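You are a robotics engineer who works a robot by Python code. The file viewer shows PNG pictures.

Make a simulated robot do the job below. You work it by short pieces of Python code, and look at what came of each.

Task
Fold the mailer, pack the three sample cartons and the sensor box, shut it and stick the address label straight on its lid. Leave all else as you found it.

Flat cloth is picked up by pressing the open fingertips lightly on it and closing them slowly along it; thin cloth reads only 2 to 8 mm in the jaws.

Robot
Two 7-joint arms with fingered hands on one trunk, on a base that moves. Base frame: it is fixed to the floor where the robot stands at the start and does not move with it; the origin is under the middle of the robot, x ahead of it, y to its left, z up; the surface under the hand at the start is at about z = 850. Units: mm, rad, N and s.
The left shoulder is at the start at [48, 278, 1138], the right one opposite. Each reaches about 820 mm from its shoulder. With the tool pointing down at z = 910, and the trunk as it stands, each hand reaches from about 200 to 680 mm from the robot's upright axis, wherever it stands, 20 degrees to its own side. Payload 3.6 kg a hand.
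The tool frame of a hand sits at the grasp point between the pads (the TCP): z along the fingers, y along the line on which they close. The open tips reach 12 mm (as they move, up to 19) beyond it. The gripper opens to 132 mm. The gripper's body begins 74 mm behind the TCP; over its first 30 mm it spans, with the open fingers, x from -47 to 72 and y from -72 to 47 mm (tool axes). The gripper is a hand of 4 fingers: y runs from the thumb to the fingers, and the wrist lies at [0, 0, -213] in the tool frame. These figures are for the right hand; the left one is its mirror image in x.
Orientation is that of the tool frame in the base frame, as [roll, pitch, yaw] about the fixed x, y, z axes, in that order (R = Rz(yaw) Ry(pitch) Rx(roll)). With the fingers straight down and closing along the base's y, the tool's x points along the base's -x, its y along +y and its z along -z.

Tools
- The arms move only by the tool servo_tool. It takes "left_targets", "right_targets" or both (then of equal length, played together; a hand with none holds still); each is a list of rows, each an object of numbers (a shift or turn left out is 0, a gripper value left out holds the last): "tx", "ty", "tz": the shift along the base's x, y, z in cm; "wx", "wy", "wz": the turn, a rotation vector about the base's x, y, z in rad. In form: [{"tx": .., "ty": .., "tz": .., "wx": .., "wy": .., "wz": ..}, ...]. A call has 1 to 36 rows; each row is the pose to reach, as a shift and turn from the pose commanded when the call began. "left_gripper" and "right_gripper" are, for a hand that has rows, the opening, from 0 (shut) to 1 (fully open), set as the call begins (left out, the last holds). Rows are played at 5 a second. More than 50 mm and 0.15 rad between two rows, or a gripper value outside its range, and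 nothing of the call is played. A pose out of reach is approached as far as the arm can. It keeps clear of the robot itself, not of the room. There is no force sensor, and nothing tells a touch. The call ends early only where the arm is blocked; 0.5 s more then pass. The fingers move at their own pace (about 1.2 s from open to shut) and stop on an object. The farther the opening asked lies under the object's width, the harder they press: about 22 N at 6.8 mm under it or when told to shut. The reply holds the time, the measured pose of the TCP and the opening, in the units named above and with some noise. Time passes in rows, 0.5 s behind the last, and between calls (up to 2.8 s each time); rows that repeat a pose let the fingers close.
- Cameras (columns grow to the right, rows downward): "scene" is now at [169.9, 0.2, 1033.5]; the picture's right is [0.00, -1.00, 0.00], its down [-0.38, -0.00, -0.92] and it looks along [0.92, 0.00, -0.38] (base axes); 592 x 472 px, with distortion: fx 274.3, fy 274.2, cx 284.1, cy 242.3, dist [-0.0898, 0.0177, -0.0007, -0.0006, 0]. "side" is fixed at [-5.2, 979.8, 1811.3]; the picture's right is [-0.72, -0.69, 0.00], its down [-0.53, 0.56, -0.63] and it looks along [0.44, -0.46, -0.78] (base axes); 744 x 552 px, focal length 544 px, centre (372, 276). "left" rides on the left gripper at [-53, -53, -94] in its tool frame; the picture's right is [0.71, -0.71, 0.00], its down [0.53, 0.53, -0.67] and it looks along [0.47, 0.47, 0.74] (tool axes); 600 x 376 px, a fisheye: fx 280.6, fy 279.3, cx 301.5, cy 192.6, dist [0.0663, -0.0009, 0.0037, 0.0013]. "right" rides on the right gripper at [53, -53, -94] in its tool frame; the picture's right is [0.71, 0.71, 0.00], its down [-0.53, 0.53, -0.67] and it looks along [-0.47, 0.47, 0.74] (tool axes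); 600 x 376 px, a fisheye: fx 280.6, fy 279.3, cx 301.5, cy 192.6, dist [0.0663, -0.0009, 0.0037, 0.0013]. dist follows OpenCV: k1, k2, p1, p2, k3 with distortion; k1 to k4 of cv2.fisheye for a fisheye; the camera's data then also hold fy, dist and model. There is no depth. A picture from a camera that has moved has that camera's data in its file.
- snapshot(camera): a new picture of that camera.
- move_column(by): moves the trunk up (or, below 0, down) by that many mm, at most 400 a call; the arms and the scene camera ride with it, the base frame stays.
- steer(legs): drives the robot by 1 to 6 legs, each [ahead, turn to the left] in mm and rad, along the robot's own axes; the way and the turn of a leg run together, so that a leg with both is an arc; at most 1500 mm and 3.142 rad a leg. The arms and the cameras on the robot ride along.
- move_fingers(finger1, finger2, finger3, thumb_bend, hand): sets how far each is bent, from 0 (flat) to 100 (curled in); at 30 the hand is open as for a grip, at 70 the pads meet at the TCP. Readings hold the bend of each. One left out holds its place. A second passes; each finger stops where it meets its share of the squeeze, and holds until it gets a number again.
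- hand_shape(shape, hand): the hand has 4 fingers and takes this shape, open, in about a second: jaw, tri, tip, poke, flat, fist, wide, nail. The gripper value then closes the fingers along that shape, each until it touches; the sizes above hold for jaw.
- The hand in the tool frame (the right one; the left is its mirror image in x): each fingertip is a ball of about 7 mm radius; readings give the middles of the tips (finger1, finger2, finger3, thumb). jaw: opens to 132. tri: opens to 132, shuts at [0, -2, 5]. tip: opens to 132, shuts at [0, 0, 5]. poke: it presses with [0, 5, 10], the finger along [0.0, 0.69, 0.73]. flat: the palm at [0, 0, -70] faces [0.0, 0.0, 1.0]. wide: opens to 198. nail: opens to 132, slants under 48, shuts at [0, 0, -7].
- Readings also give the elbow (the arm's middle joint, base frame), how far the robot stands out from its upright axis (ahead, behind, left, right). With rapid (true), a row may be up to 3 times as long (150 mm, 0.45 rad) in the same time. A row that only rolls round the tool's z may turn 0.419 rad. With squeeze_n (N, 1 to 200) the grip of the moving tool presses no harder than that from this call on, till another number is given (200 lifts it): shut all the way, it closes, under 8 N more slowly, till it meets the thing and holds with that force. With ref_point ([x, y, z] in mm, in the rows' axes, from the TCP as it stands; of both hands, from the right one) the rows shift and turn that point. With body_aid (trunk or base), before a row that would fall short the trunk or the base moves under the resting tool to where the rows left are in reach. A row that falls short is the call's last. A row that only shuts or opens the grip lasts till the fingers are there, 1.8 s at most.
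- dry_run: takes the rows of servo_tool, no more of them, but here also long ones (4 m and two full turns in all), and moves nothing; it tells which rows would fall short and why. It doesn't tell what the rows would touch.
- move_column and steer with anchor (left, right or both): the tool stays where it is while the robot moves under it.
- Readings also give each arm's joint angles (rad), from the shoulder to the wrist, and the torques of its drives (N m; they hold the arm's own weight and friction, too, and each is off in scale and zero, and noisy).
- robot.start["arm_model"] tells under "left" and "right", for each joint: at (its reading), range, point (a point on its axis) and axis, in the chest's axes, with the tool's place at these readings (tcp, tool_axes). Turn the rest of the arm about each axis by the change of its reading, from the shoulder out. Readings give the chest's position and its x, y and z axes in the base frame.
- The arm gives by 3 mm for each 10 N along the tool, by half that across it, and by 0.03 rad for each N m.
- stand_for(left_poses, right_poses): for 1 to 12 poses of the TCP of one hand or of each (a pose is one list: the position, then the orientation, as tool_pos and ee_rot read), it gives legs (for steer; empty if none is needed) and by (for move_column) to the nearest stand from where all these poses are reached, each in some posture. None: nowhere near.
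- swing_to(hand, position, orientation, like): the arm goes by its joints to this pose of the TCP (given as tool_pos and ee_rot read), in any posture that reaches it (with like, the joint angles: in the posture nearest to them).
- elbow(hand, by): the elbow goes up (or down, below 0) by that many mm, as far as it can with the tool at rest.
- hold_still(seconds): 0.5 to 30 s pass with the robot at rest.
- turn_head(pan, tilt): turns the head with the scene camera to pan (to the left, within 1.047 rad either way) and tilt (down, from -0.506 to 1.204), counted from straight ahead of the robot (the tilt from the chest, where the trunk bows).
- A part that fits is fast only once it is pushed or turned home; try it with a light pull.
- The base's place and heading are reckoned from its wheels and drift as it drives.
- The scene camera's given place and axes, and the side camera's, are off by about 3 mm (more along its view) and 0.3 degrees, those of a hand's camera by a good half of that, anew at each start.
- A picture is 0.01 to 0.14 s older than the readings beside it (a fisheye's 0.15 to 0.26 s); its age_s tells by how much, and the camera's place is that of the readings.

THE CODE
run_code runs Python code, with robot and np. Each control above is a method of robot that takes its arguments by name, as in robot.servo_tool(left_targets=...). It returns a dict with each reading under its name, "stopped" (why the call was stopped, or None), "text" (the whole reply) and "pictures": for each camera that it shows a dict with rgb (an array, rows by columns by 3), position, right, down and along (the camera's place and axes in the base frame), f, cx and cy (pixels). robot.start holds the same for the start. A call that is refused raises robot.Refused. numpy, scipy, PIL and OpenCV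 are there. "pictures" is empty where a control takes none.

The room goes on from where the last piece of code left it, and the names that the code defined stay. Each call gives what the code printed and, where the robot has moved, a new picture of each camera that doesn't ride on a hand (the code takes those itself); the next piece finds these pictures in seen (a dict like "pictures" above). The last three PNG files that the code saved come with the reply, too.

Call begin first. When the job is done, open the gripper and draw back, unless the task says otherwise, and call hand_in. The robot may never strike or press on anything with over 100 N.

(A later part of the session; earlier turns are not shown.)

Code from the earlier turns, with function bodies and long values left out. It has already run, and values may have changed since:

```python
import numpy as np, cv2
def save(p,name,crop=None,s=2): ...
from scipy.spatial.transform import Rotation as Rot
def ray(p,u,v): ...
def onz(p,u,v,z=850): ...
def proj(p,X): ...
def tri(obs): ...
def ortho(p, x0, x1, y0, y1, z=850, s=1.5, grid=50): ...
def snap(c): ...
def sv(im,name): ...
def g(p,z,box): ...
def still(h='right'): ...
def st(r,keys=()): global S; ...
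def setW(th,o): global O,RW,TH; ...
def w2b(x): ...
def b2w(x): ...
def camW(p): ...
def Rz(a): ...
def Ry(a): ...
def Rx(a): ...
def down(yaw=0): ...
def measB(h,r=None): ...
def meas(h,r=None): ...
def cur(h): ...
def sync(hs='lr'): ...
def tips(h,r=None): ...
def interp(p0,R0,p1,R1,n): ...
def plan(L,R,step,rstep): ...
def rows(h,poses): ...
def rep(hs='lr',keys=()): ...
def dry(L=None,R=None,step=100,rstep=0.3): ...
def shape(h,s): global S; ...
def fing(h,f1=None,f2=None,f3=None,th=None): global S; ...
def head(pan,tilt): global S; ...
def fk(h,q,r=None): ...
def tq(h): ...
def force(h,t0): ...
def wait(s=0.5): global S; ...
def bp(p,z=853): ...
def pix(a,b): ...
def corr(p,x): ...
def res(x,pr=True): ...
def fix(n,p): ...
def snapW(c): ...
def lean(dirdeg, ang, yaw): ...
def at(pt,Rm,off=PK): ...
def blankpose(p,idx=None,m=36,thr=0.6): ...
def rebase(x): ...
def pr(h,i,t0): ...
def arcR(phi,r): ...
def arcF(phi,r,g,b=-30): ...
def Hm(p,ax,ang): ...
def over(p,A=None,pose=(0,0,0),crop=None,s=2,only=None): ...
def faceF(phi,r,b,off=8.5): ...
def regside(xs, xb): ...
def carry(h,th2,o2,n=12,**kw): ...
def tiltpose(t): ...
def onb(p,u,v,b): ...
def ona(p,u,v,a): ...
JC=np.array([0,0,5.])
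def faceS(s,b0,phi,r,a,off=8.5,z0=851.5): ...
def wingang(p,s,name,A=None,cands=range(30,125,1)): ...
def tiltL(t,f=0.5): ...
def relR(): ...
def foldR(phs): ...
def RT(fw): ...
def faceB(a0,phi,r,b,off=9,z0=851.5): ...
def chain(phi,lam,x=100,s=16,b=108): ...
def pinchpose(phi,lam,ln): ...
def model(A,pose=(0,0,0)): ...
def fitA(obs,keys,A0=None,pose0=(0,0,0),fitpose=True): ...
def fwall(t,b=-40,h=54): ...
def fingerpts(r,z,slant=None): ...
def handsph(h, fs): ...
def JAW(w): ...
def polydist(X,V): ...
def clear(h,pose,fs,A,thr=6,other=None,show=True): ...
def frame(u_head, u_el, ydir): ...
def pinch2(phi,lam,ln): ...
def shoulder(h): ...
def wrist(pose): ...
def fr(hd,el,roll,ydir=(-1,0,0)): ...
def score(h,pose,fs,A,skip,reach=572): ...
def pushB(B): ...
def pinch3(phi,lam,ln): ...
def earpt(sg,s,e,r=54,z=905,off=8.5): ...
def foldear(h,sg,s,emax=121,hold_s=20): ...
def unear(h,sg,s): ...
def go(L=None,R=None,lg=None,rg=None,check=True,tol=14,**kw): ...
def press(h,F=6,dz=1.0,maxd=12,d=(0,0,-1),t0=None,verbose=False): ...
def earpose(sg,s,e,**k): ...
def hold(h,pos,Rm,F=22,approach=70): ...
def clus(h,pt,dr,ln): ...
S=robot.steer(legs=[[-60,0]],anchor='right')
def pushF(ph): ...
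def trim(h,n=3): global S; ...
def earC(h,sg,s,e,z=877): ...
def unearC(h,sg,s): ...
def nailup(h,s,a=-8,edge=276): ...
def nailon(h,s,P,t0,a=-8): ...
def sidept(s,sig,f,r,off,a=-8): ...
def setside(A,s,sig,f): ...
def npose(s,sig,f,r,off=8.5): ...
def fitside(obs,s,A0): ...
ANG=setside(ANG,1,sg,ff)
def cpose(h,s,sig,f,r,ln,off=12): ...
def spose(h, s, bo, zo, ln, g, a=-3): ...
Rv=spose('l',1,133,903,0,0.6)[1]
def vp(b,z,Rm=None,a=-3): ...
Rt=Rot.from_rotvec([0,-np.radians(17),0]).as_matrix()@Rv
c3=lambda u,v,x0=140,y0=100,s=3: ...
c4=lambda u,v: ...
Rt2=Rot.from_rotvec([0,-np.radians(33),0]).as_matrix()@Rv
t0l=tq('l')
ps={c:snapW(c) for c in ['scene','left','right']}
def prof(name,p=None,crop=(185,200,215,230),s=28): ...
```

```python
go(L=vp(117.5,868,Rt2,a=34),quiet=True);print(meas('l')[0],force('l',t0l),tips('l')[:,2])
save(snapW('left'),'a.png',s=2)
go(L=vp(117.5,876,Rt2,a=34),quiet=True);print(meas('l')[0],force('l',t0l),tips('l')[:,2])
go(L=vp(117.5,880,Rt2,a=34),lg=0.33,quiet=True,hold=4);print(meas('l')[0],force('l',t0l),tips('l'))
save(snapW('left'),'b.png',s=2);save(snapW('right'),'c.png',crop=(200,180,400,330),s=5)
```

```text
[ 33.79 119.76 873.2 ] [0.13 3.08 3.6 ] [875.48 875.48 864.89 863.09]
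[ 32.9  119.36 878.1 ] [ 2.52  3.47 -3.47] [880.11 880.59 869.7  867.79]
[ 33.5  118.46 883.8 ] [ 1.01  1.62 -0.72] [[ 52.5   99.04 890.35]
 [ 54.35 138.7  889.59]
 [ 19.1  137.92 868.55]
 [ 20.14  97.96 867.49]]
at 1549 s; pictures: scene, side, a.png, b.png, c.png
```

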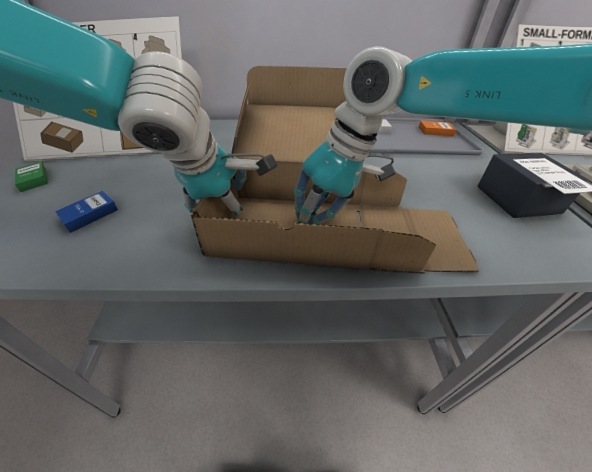

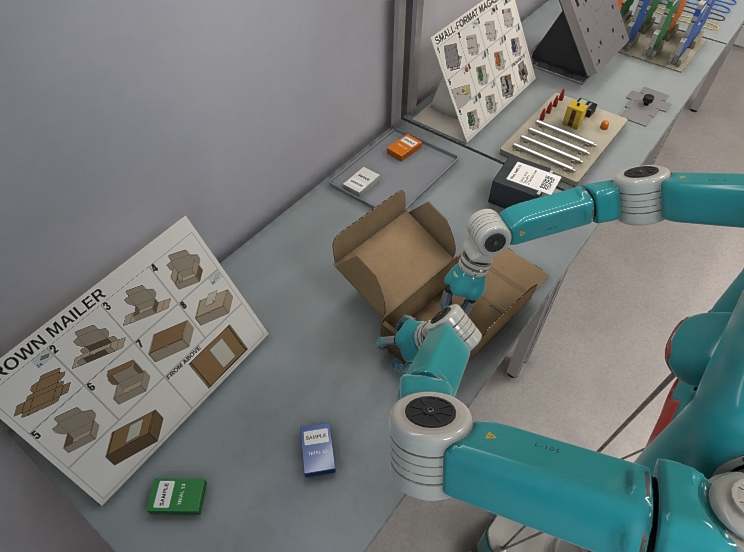

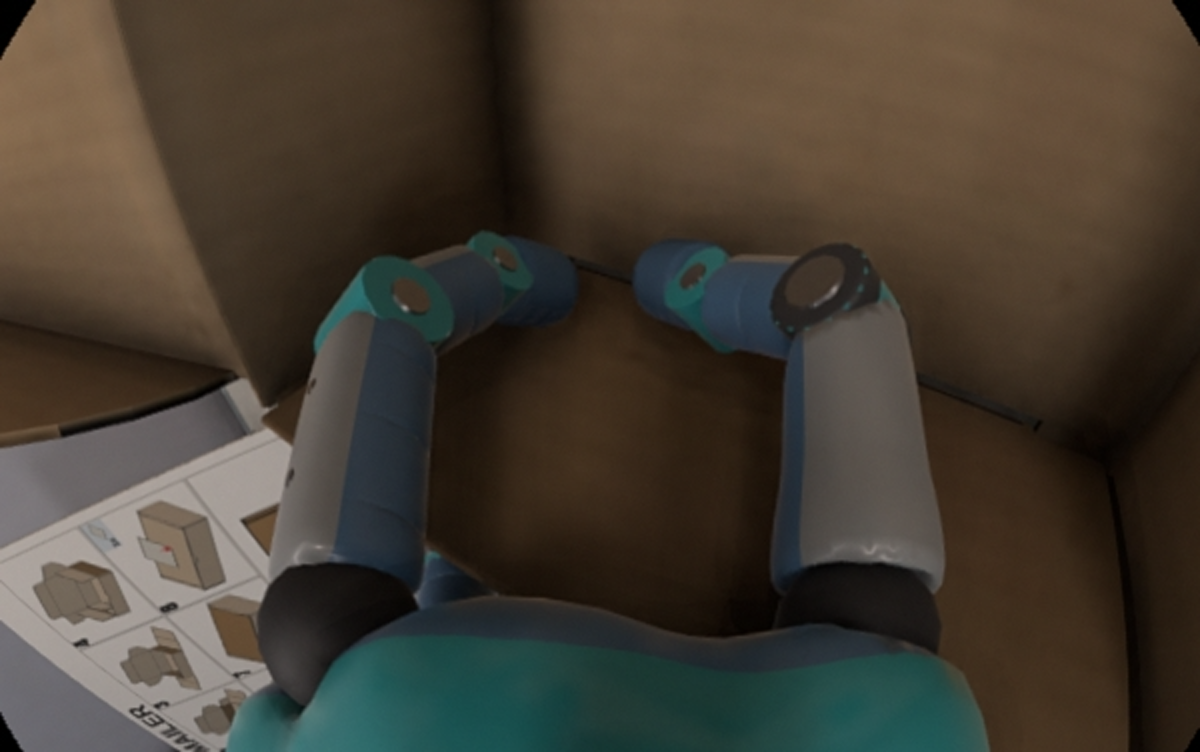

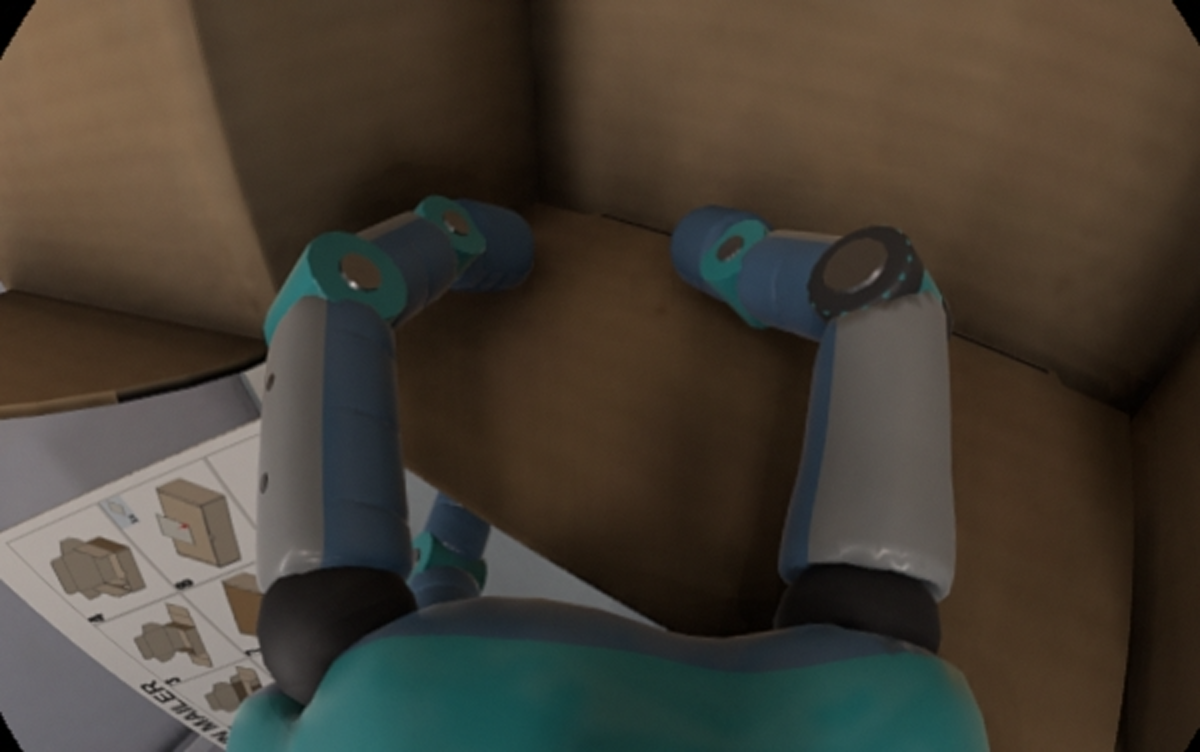

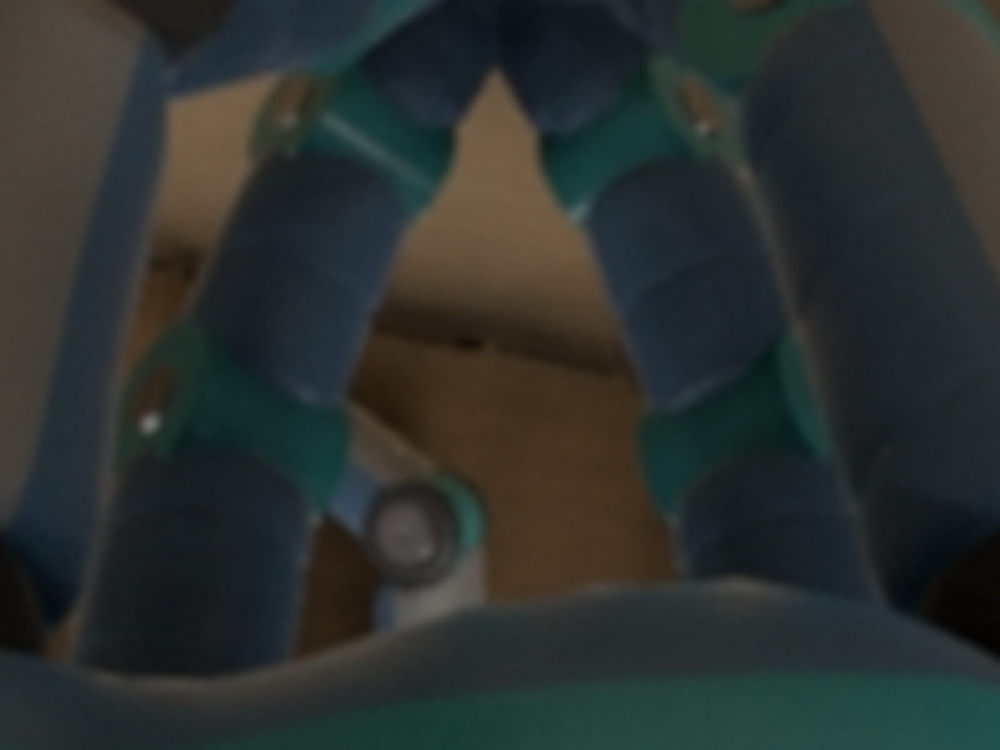

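```python
Rt3=Rot.from_rotvec([0,-np.radians(38),0]).as_matrix()@Rv
go(L=vp(117.5,892,Rt3,a=36),step=5,rstep=0.06,quiet=True)
go(L=vp(117.5,892,Rt3,a=36),lg=0.24,quiet=True,hold=6,squeeze_n=8);t0l=tq('l');print(tips('l'),S['left_grip_width'],S['left_bend'])
for z in range(888,868,-2):
    go(L=vp(117.5,z,Rt3,a=36),quiet=True);f=force('l',t0l);print(z,meas('l')[0],f,tips('l')[:,2])
    if f[2]>13 or tips('l')[:,2].min()<864: break
zz=z;ims=[]
for b in (117.5,119,120.5,122,123.5,125):
    go(L=vp(b,zz,Rt3,a=36),quiet=True,hold=2);f=force('l',t0l);print(b,meas('l')[0],f,tips('l')[:,1])
    p=snapW('left');ims.append(cv2.resize(p['rgb'][150:250,420:570],None,fx=3.5,fy=3.5,interpolation=cv2.INTER_CUBIC))
im=np.vstack([np.hstack(ims[:3]),np.hstack(ims[3:])]);sv(np.clip(im*2.2,0,255).astype(np.uint8),'a.png');save(p,'b.png');prof('c.png')
```

```text
[[ 48.49 102.2  900.35]
 [ 47.57 129.49 898.67]
 [ 27.47 130.27 882.36]
 [ 25.62 102.62 881.73]] 27.1 [62.0, 63.0, 63.0, 62.0]
888 [ 34.5  118.57 891.5 ] [-0.34  0.67  0.56] [896.96 896.97 877.49 877.99]
886 [ 35.21 117.17 890.5 ] [ 0.89 -0.66  1.11] [895.96 895.97 875.83 876.99]
884 [ 35.51 117.87 889.1 ] [-0.81  0.03  2.54] [894.54 894.57 874.45 875.98]
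882 [ 34.71 117.57 887.7 ] [ 0.46 -0.01  3.98] [893.11 893.1  873.06 873.9 ]
880 [ 34.4  119.47 887.  ] [-0.88  0.23  5.79] [892.37 892.3  872.36 873.26]
878 [ 34.39 119.77 885.9 ] [0.26 1.67 7.44] [891.23 891.21 871.3  872.15]
876 [ 33.69 120.16 884.5 ] [-0.95  2.63  8.44] [889.84 889.73 869.87 869.96]
874 [ 35.2  119.27 882.4 ] [-1.23  3.66  9.44] [887.67 887.62 867.82 868.29]
872 [ 33.89 120.76 881.  ] [-1.82  4.06 10.16] [886.27 886.18 866.42 866.93]
870 [ 34.4  118.97 879.1 ] [-1.87  5.3  11.53] [884.43 884.23 864.46 864.74]
117.5 [ 34.5  119.17 878.9 ] [-2.32  5.53 11.56] [103.2  134.19 134.78 103.4 ]
119 [ 34.09 119.97 879.2 ] [0.55 3.11 8.33] [104.   134.98 135.58 104.7 ]
120.5 [ 34.79 120.67 878.8 ] [-1.52  2.06  9.28] [104.77 135.75 136.32 105.43]
122 [ 34.88 122.17 878.  ] [-1.55 -0.01  9.48] [106.28 137.26 137.83 106.94]
123.5 [ 34.98 122.37 877.9 ] [-2.57 -0.24 10.66] [106.49 137.47 138.02 106.48]
125 [ 35.08 122.67 877.8 ] [-2.44 -1.39 10.76] [106.82 137.79 138.35 106.81]
at 1563 s; pictures: scene, side, a.png, b.png, c.png
```

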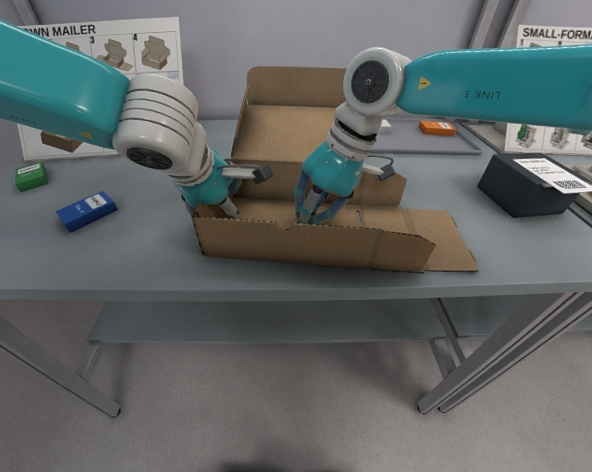

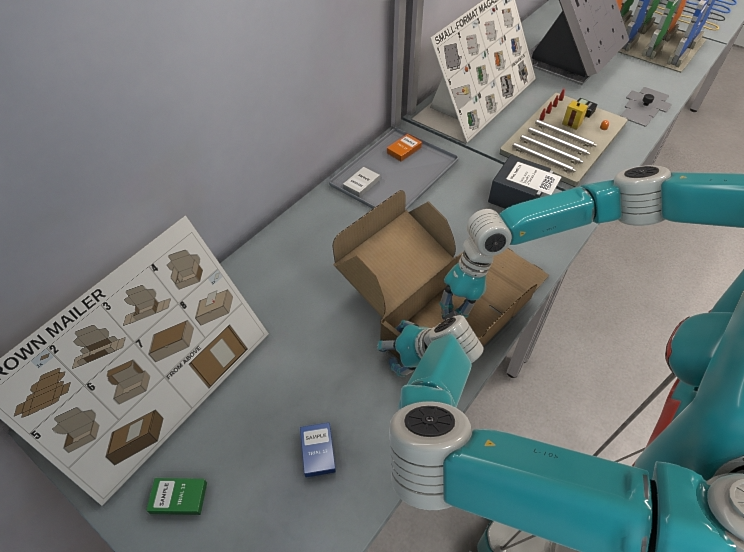

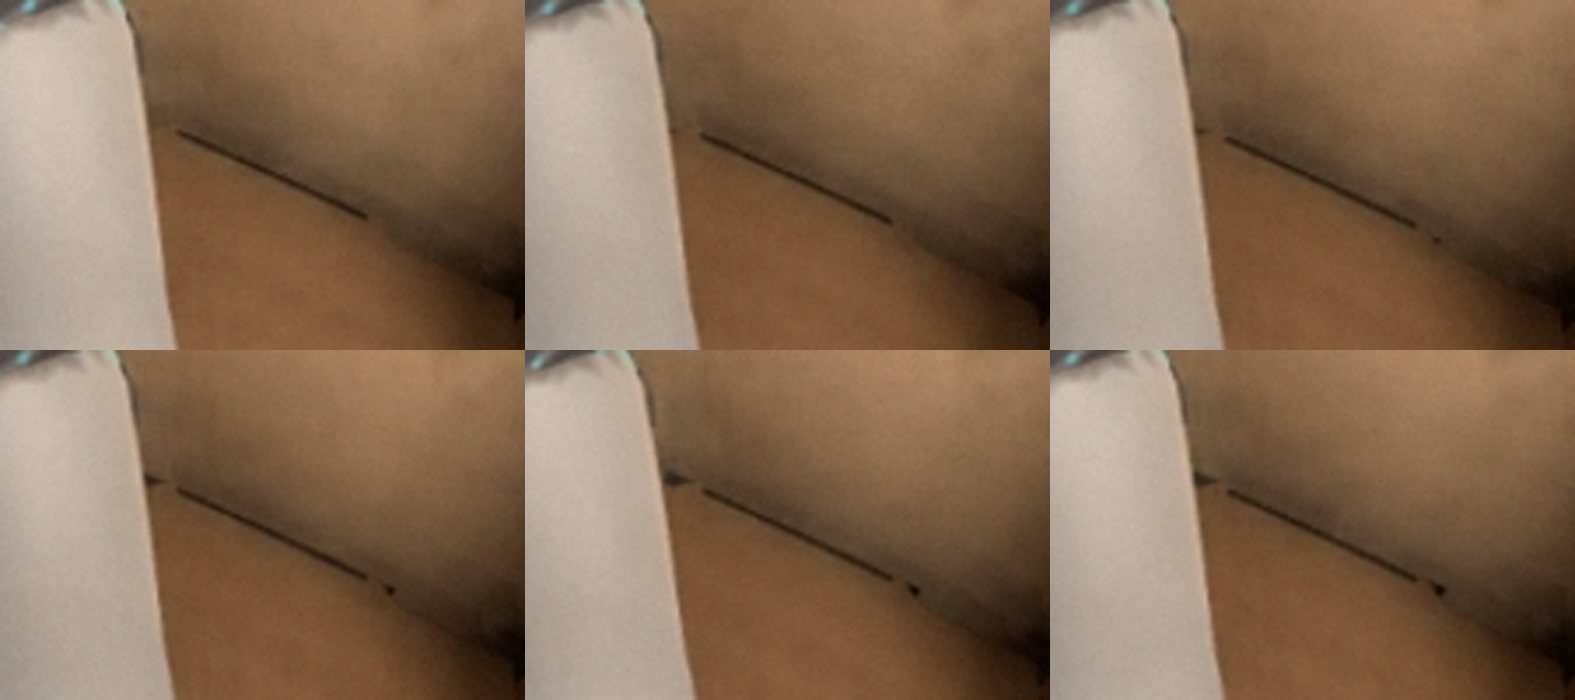

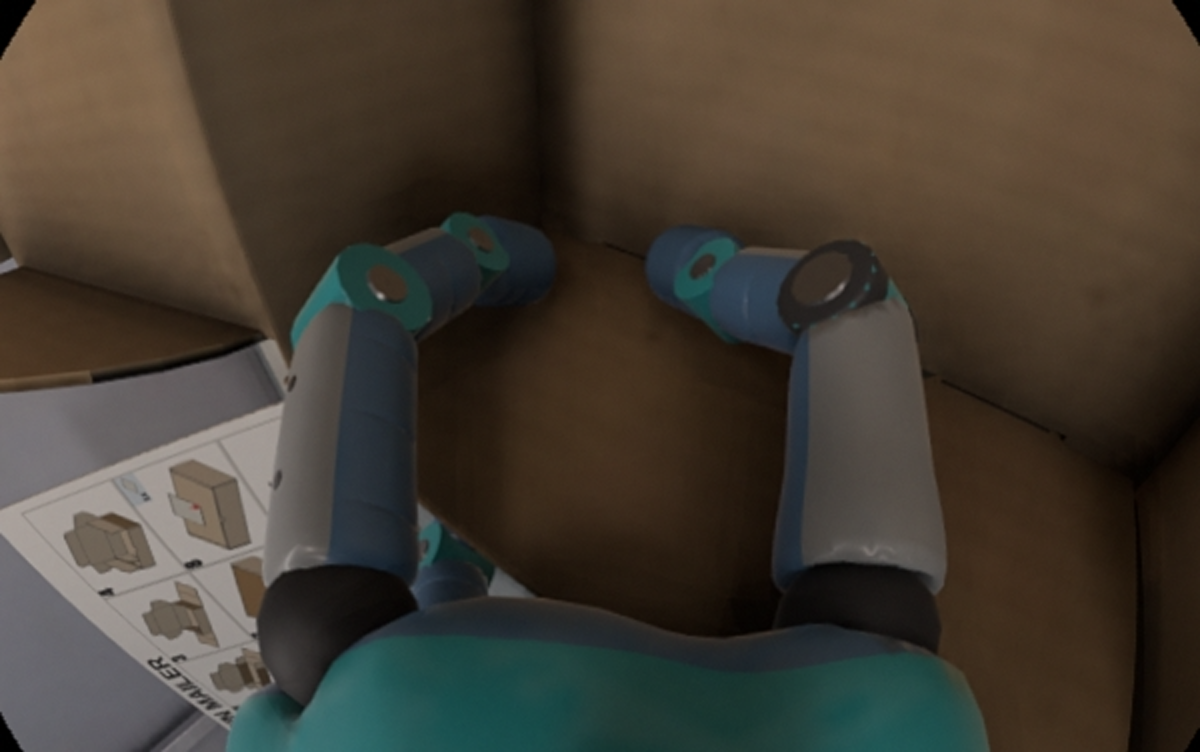

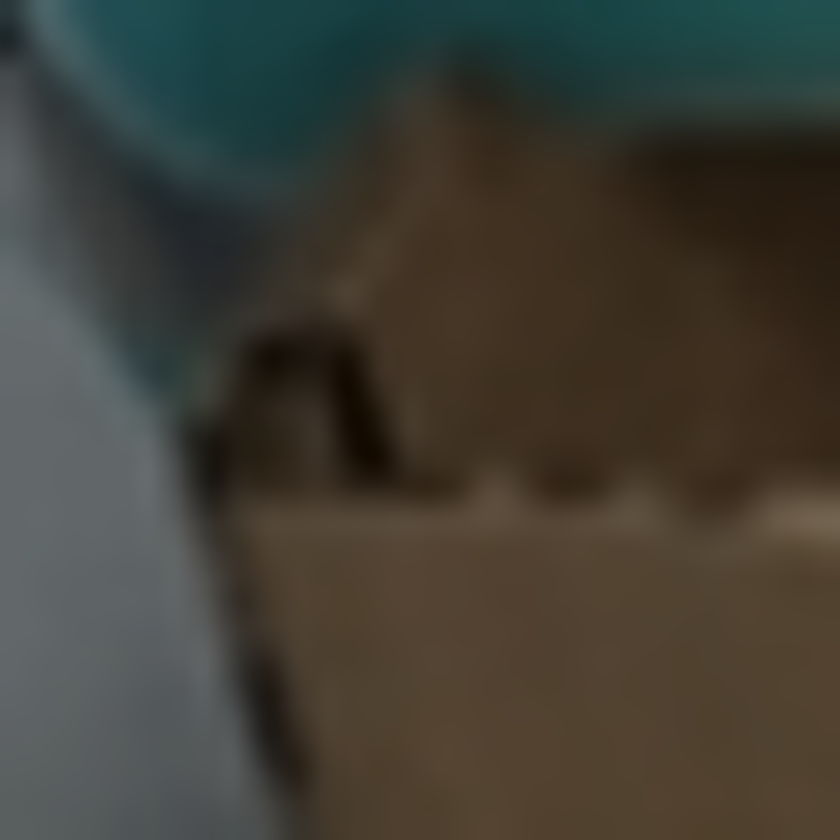

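```python
ps={c:snapW(c) for c in ['scene','left','right']};p=ps['scene']
for t in (90,75,60,45):
    A=dict(ANG);A.update(sL=89,tL=t,iL=180-t);P=model(A)
    print(t,((proj(p,[P['sL'][1],P['tL'][0],P['tL'][1],P['F'][1]])-[185,200]+0.5)*28).round().tolist())
pl=ps['left']
save(np.clip(pl['rgb']*2.2,0,255).astype(np.uint8),'a.png',crop=(450,160,590,260),s=9)
pts=np.array([[-28,111,853],[-53,111,853],[-28,116.5,853],[-53,116.5,853],[-28,111,856],[-53,111,856]])
print(((proj(pl,pts)-[450,160]+0.5)*9).round())
save(np.clip(ps['right']['rgb']*2.2,0,255).astype(np.uint8),'b.png',crop=(220,220,350,290),s=9)
print(((proj(ps['right'],np.vstack([pts,pts*[-1,1,1]]))-[220,220]+0.5)*9).round())
```

```text
90 [[199.0, 437.0], [233.0, 378.0], [408.0, 386.0], [268.0, 505.0]]
75 [[199.0, 437.0], [233.0, 378.0], [391.0, 347.0], [268.0, 505.0]]
60 [[199.0, 437.0], [233.0, 378.0], [363.0, 310.0], [268.0, 505.0]]
45 [[199.0, 437.0], [233.0, 378.0], [327.0, 278.0], [268.0, 505.0]]
[[175. 226.]
 [690. 463.]
 [131. 319.]
 [629. 552.]
 [163. 262.]
 [687. 505.]]
[[ 683.  226.]
 [ 910.  277.]
 [ 666.  239.]
 [ 890.  290.]
 [ 679.  254.]
 [ 907.  304.]
 [ 139.   94.]
 [-111.   29.]
 [ 133.  111.]
 [-112.   48.]
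 [ 132.  123.]
 [-119.   58.]]
at 1563 s; pictures: a.png, b.png
```

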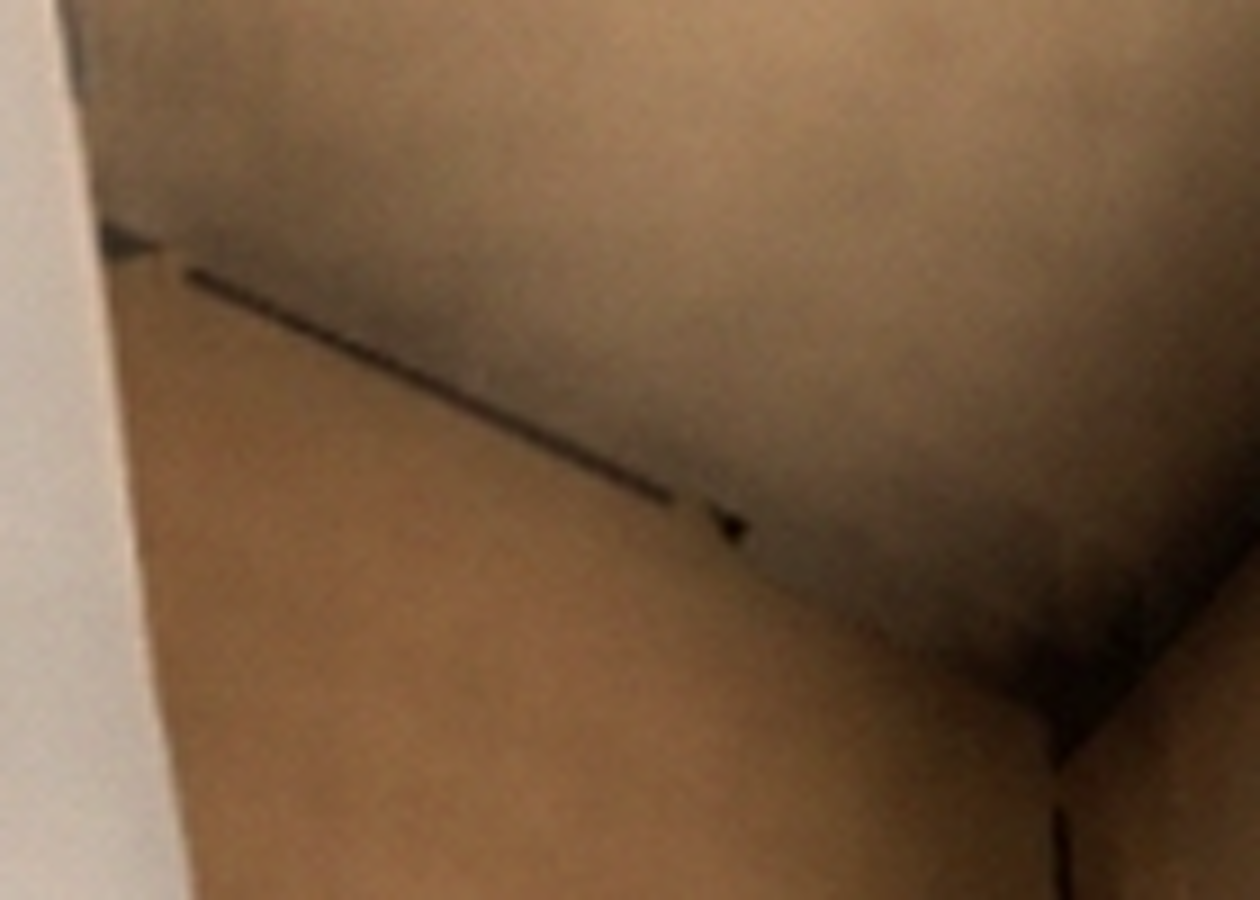

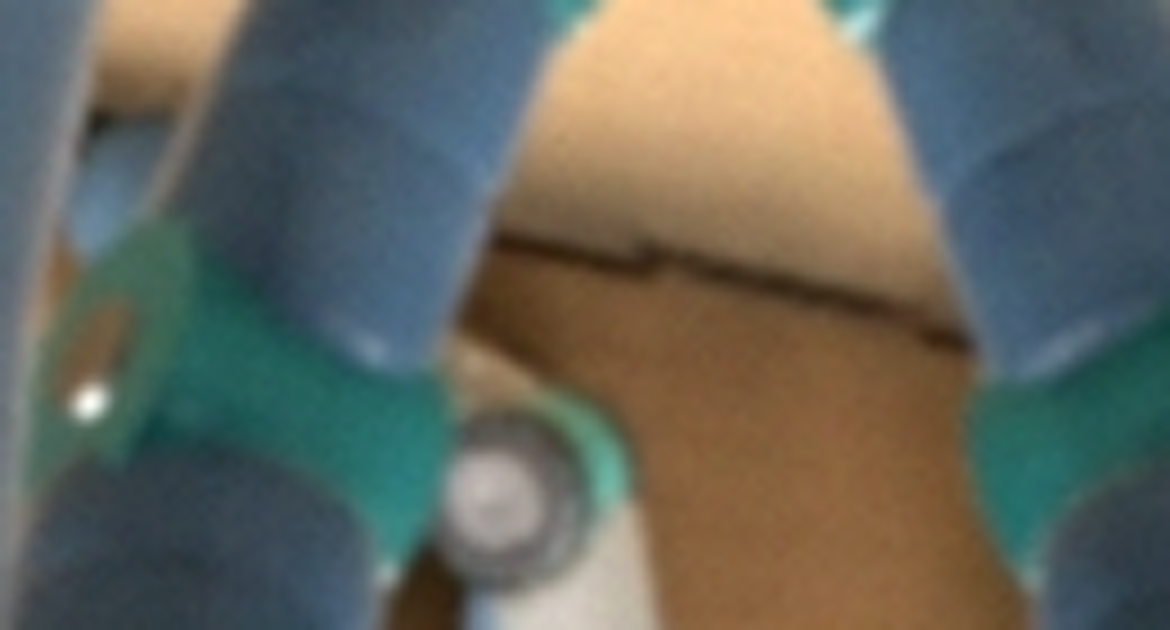

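```python
go(L=[vp(119,880,Rt3,a=36),vp(117.5,892,Rt3,a=36)],step=4,quiet=True)
go(L=vp(117.5,892,Rt3,a=36),lg=0.45,quiet=True,hold=3)
go(L=[vp(117.5,900,Rt,a=15),vp(117.5,905,Rv,a=0)],step=6,rstep=0.08,quiet=True)
go(L=vp(117.5,905,Rv,a=0),lg=0.7,quiet=True,hold=2)
go(L=[vp(119,935,Rv,a=0),vp(122,975,Rv,a=0)],step=8,quiet=True)
ps={c:snapW(c) for c in ['scene','left','right']}
A=setside(ANG,1,82,140)
sv(over(ps['scene'],A,crop=(140,100,340,280),s=5),'b.png');sv(over(ps['left'],A),'a.png');prof('c.png',crop=(175,195,215,235),s=22)
```

```text
at 1573 s; pictures: scene, side, b.png, a.png, c.png
```

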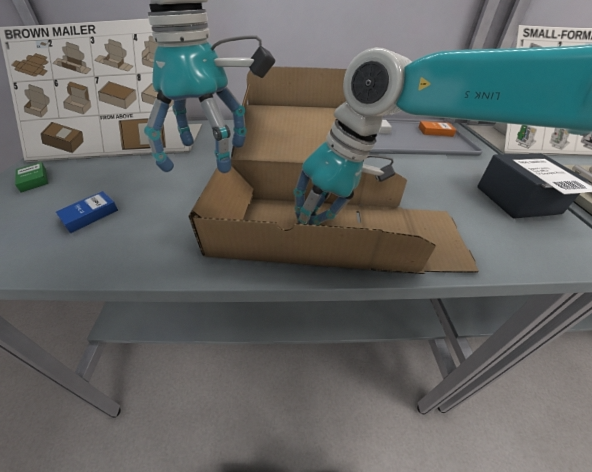

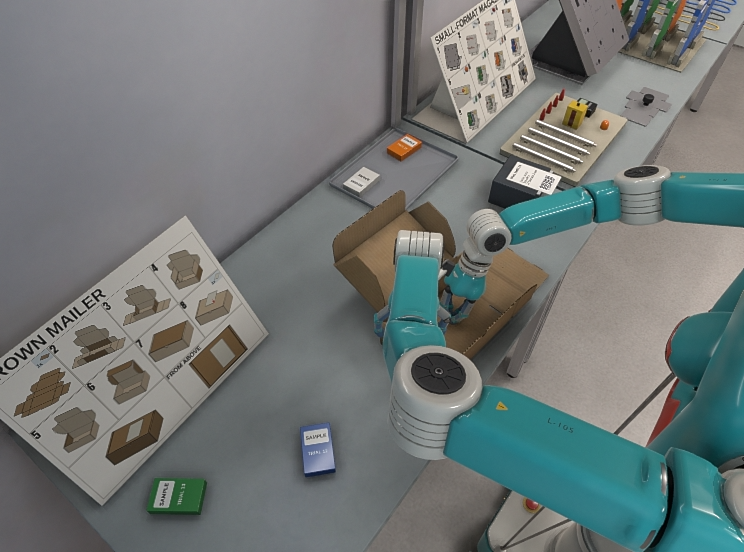

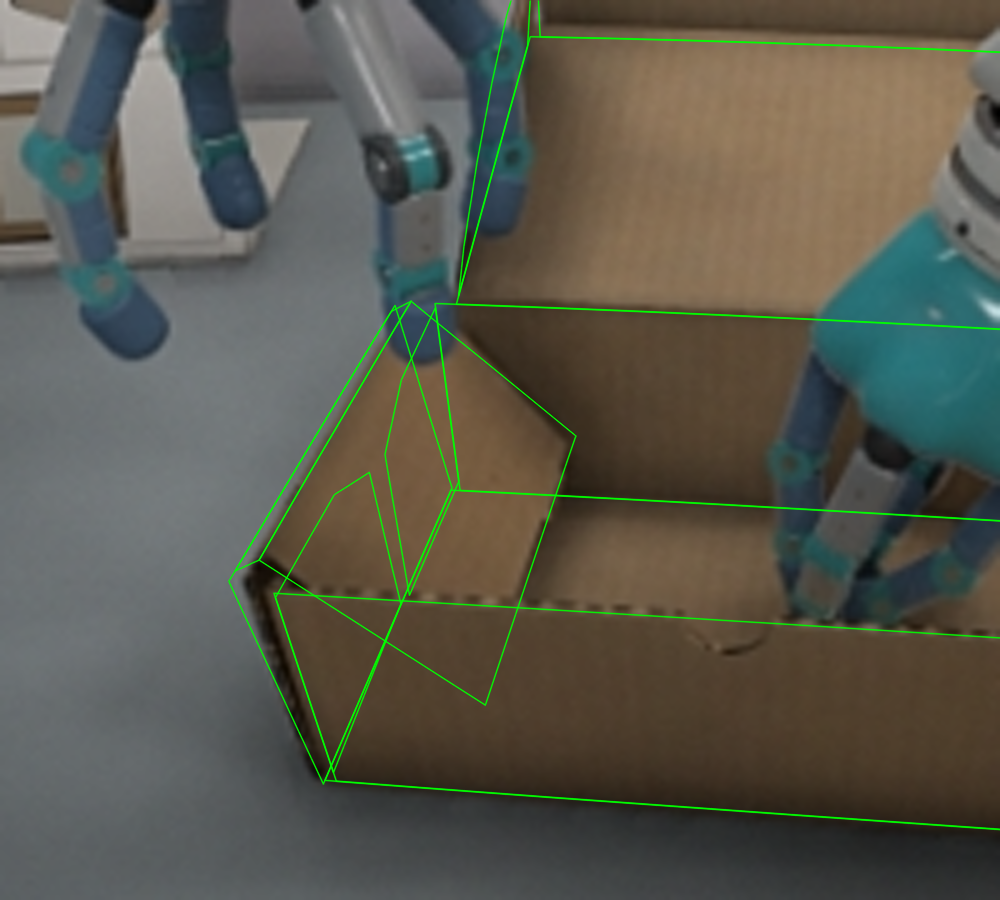

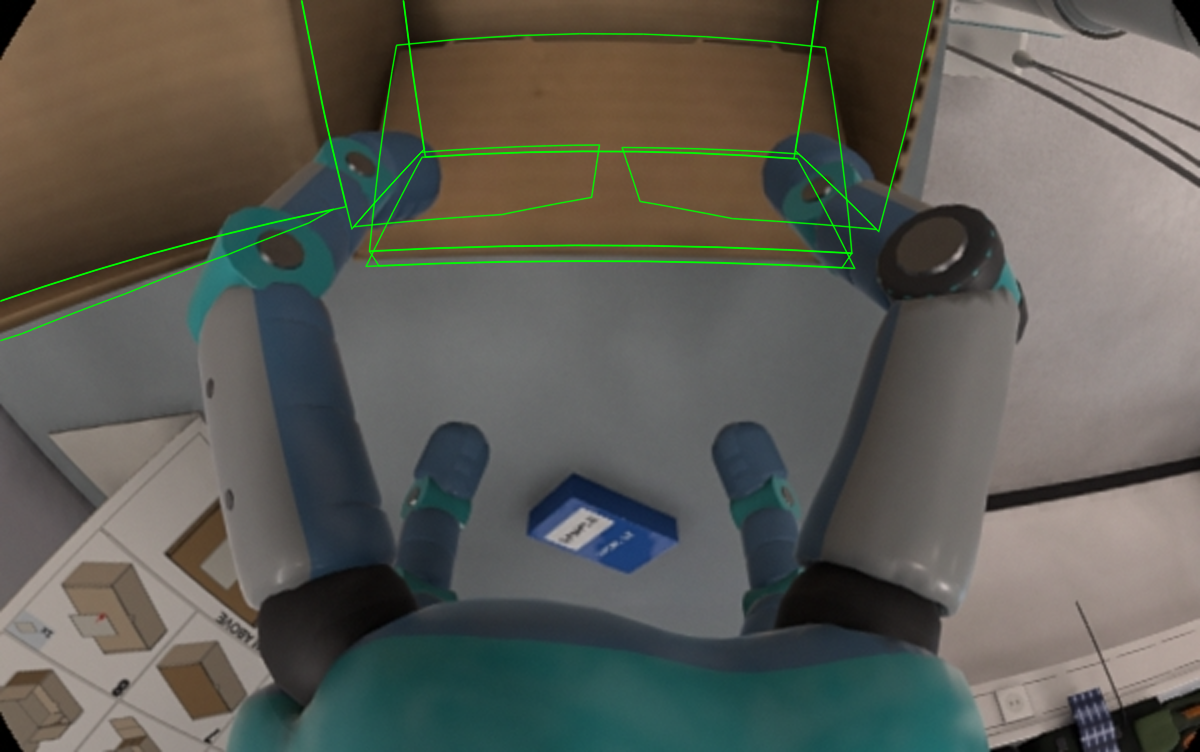

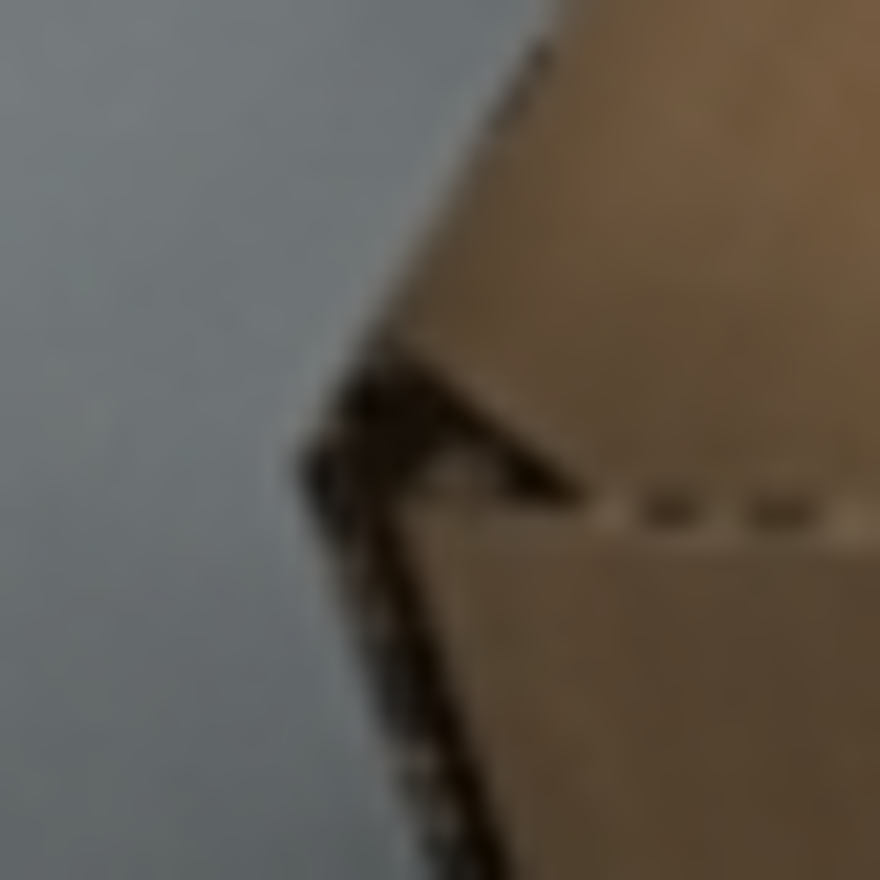

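```python
RI=lean(90,42,45)
def inpt(s,sig,t,i,r,off=11.5,a=-2):
    d=lambda x:np.array([np.cos(np.radians(x)),np.sin(np.radians(x))])
    q=np.array([120,851.5])+74.5*d(sig)+7*d(sig+t)+r*d(sig+t+i)+off*d(sig+t+i-90)
    return np.array([a,s*q[0],q[1]])
LB=clus('l',[0,135,897],-90,42)
IP=[(86,50,90,56,30),(86,50,90,56,13),(87,54,98,57,12),(88,58,104,59,12),(89,62,110,61,12),(89,65,114,62,12)]
for w in IP:
    q=inpt(1,*w);A=dict(ANG);A.update(sL=w[0],tL=w[1],iL=w[2]);print(w,q);clear('r',at(q,RI,JC),JAW(0),A,thr=6,other=('l',LB,JAW(0)))
clear('l',LB,JAW(0),A,thr=8)
clear('l',clus('l',[0,109,938],-90,12),JAW(0),A,thr=8,other=('r',at(q,RI,JC),JAW(0)))
dry(R=[at([-2,0,900],RI,JC)]+[at(inpt(1,*w),RI,JC) for w in IP])
```

```text
(86, 50, 90, 56, 30) [ -2.    59.68 911.24]
    {}
(86, 50, 90, 56, 13) [ -2.    71.91 899.43]
    {'f2tip/iL': 2.7, 'f3tip/iL': 2.7, 'thtip/iL': 3.3, 'f1tip/iL': 3.3}
(87, 54, 98, 57, 12) [ -2.    78.82 887.63]
    {'f2tip/iL': 0.6, 'f3tip/iL': 0.6, 'thtip/iL': 3.5, 'f1tip/iL': 3.5}
(88, 58, 104, 59, 12) [ -2.    85.34 878.53]
    {'f2tip/iL': -0.3, 'f3tip/iL': -0.3, 'thtip/iL': 4.4, 'f1tip/iL': 4.4, 'f3/iL': 5.6, 'f2/iL': 5.6}
(89, 62, 110, 61, 12) [ -2.    93.78 871.01]
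    {'f2tip/iL': -1.0, 'f3tip/iL': -1.0, 'f3/iL': 2.2, 'f2/iL': 2.2, 'thtip/iL': 5.2, 'f1tip/iL': 5.2}
(89, 65, 114, 62, 12) [ -2.   100.85 867.51]
    {'f2tip/iL': -1.4, 'f3tip/iL': -1.4, 'f3/iL': 0.1, 'f2/iL': 0.1, 'f2tip/eFL': 2.0, 'f3tip/eBL': 2.0, 'f2/eFL': 3.3, 'f3/eBL': 3.3, 'thtip/base': 4.2, 'f1tip/base': 4.2, 'f3tip/eFL': 5.0, 'thtip/iL': 5.7, 'f1tip/iL': 5.7}
    {'thtip/sL': 1.6, 'f1tip/sL': 1.6, 'f1/sL': 2.7, 'th/sL': 2.7, 'f1/tL': 6.6, 'th/tL': 6.6, 'thtip/eFL': 7.3, 'f1tip/eBL': 7.3}
    {'f2tip/tL': -1.2, 'f3tip/tL': -1.2, 'f2tip/iL': -1.2, 'f3tip/iL': -1.2, 'th/hand': 2.8, 'f1/hand': 3.4, 'f2tip/sL': 4.8, 'f3tip/sL': 4.8, 'thtip/tL': 4.8, 'f1tip/tL': 4.8, 'thtip/iL': 4.8, 'f1tip/iL': 4.8, 'f1tip/hand': 5.8, 'thtip/hand': 7.4}
every row is in reach
right fingertips at the last pose, as now bent (base frame): [[305.0, 509.0, 866.0], [304.0, 515.0, 870.0], [312.0, 514.0, 869.0], [312.0, 508.0, 865.0]]
at 1573 s; pictures: scene, side
```

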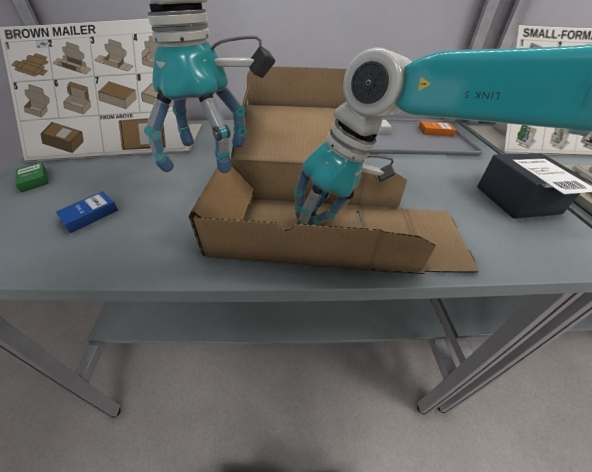

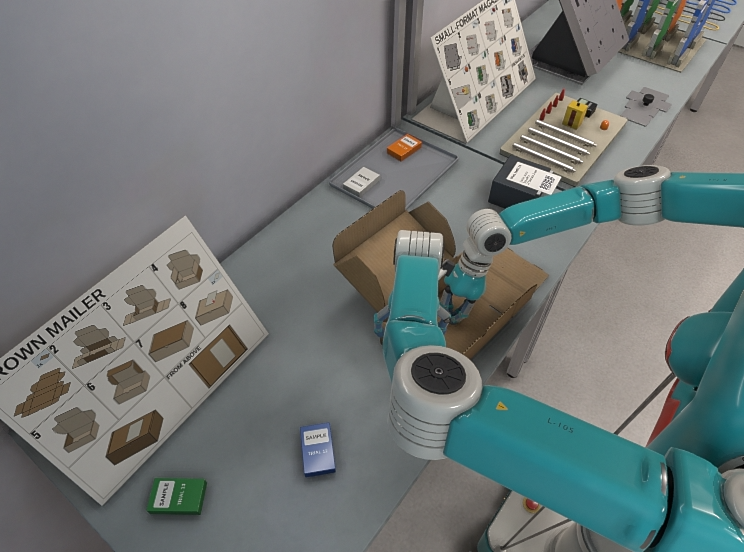

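```python
RI=lean(90,44,45)
LB=clus('l',[0,135.5,897],-90,48)
go(L=clus('l',[0,165,975],-90,20),lg=0,quiet=True,step=15,squeeze_n=200)
go(L=[clus('l',[0,165,915],-90,48),clus('l',[0,146,897],-90,48)],step=15,quiet=True);t0l=tq('l')
go(L=LB,step=3,quiet=True);print(force('l',t0l))
pR,RR=cur('r')
go(R=[(pR+[0,0,14],RR),at([5,-10,905],RR,JC)],step=8,quiet=True)
go(R=[at([-2,25,912],RI,JC),at(inpt(1,*IP[0]),RI,JC)],step=12,quiet=True,hold=1);trim('r');go(R=at(inpt(1,*IP[0]),RI,JC),quiet=True);t0r=tq('r')
for w in IP[1:5]:
    go(R=at(inpt(1,*w),RI,JC),step=3,quiet=True);print(w,meas('r')[0]-cur('r')[0],force('r',t0r),force('l',t0l))
ps={c:snapW(c) for c in ['scene','left','right']}
A=dict(ANG);A.update(sL=89,tL=62,iL=110)
sv(over(ps['scene'],A,crop=(140,100,340,280),s=5),'b.png');save(np.clip(ps['right']['rgb']*1.8,0,255).astype(np.uint8),'a.png');sv(over(ps['right'],A),'c.png')
```

```text
[-0.01 -0.16  0.21]
trim r [ 0.29  0.4  -0.3 ]
(86, 50, 90, 56, 13) [-1.59  0.39  0.67] [-0.61 -1.78 -0.13] [-0.13  0.56 -0.06]
(87, 54, 98, 57, 12) [-0.94  1.89  0.48] [-0.97 -2.9   1.55] [-0.25  0.7   0.19]
(88, 58, 104, 59, 12) [-0.47 -0.43  0.97] [ 0.51 -1.05 -0.49] [ 0.31  0.02 -0.67]
(89, 62, 110, 61, 12) [-0.73  0.72  1.29] [-0.84 -5.06  3.58] [-0.12  0.69 -0.21]
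at 1588 s; pictures: scene, side, b.png, a.png, c.png
```

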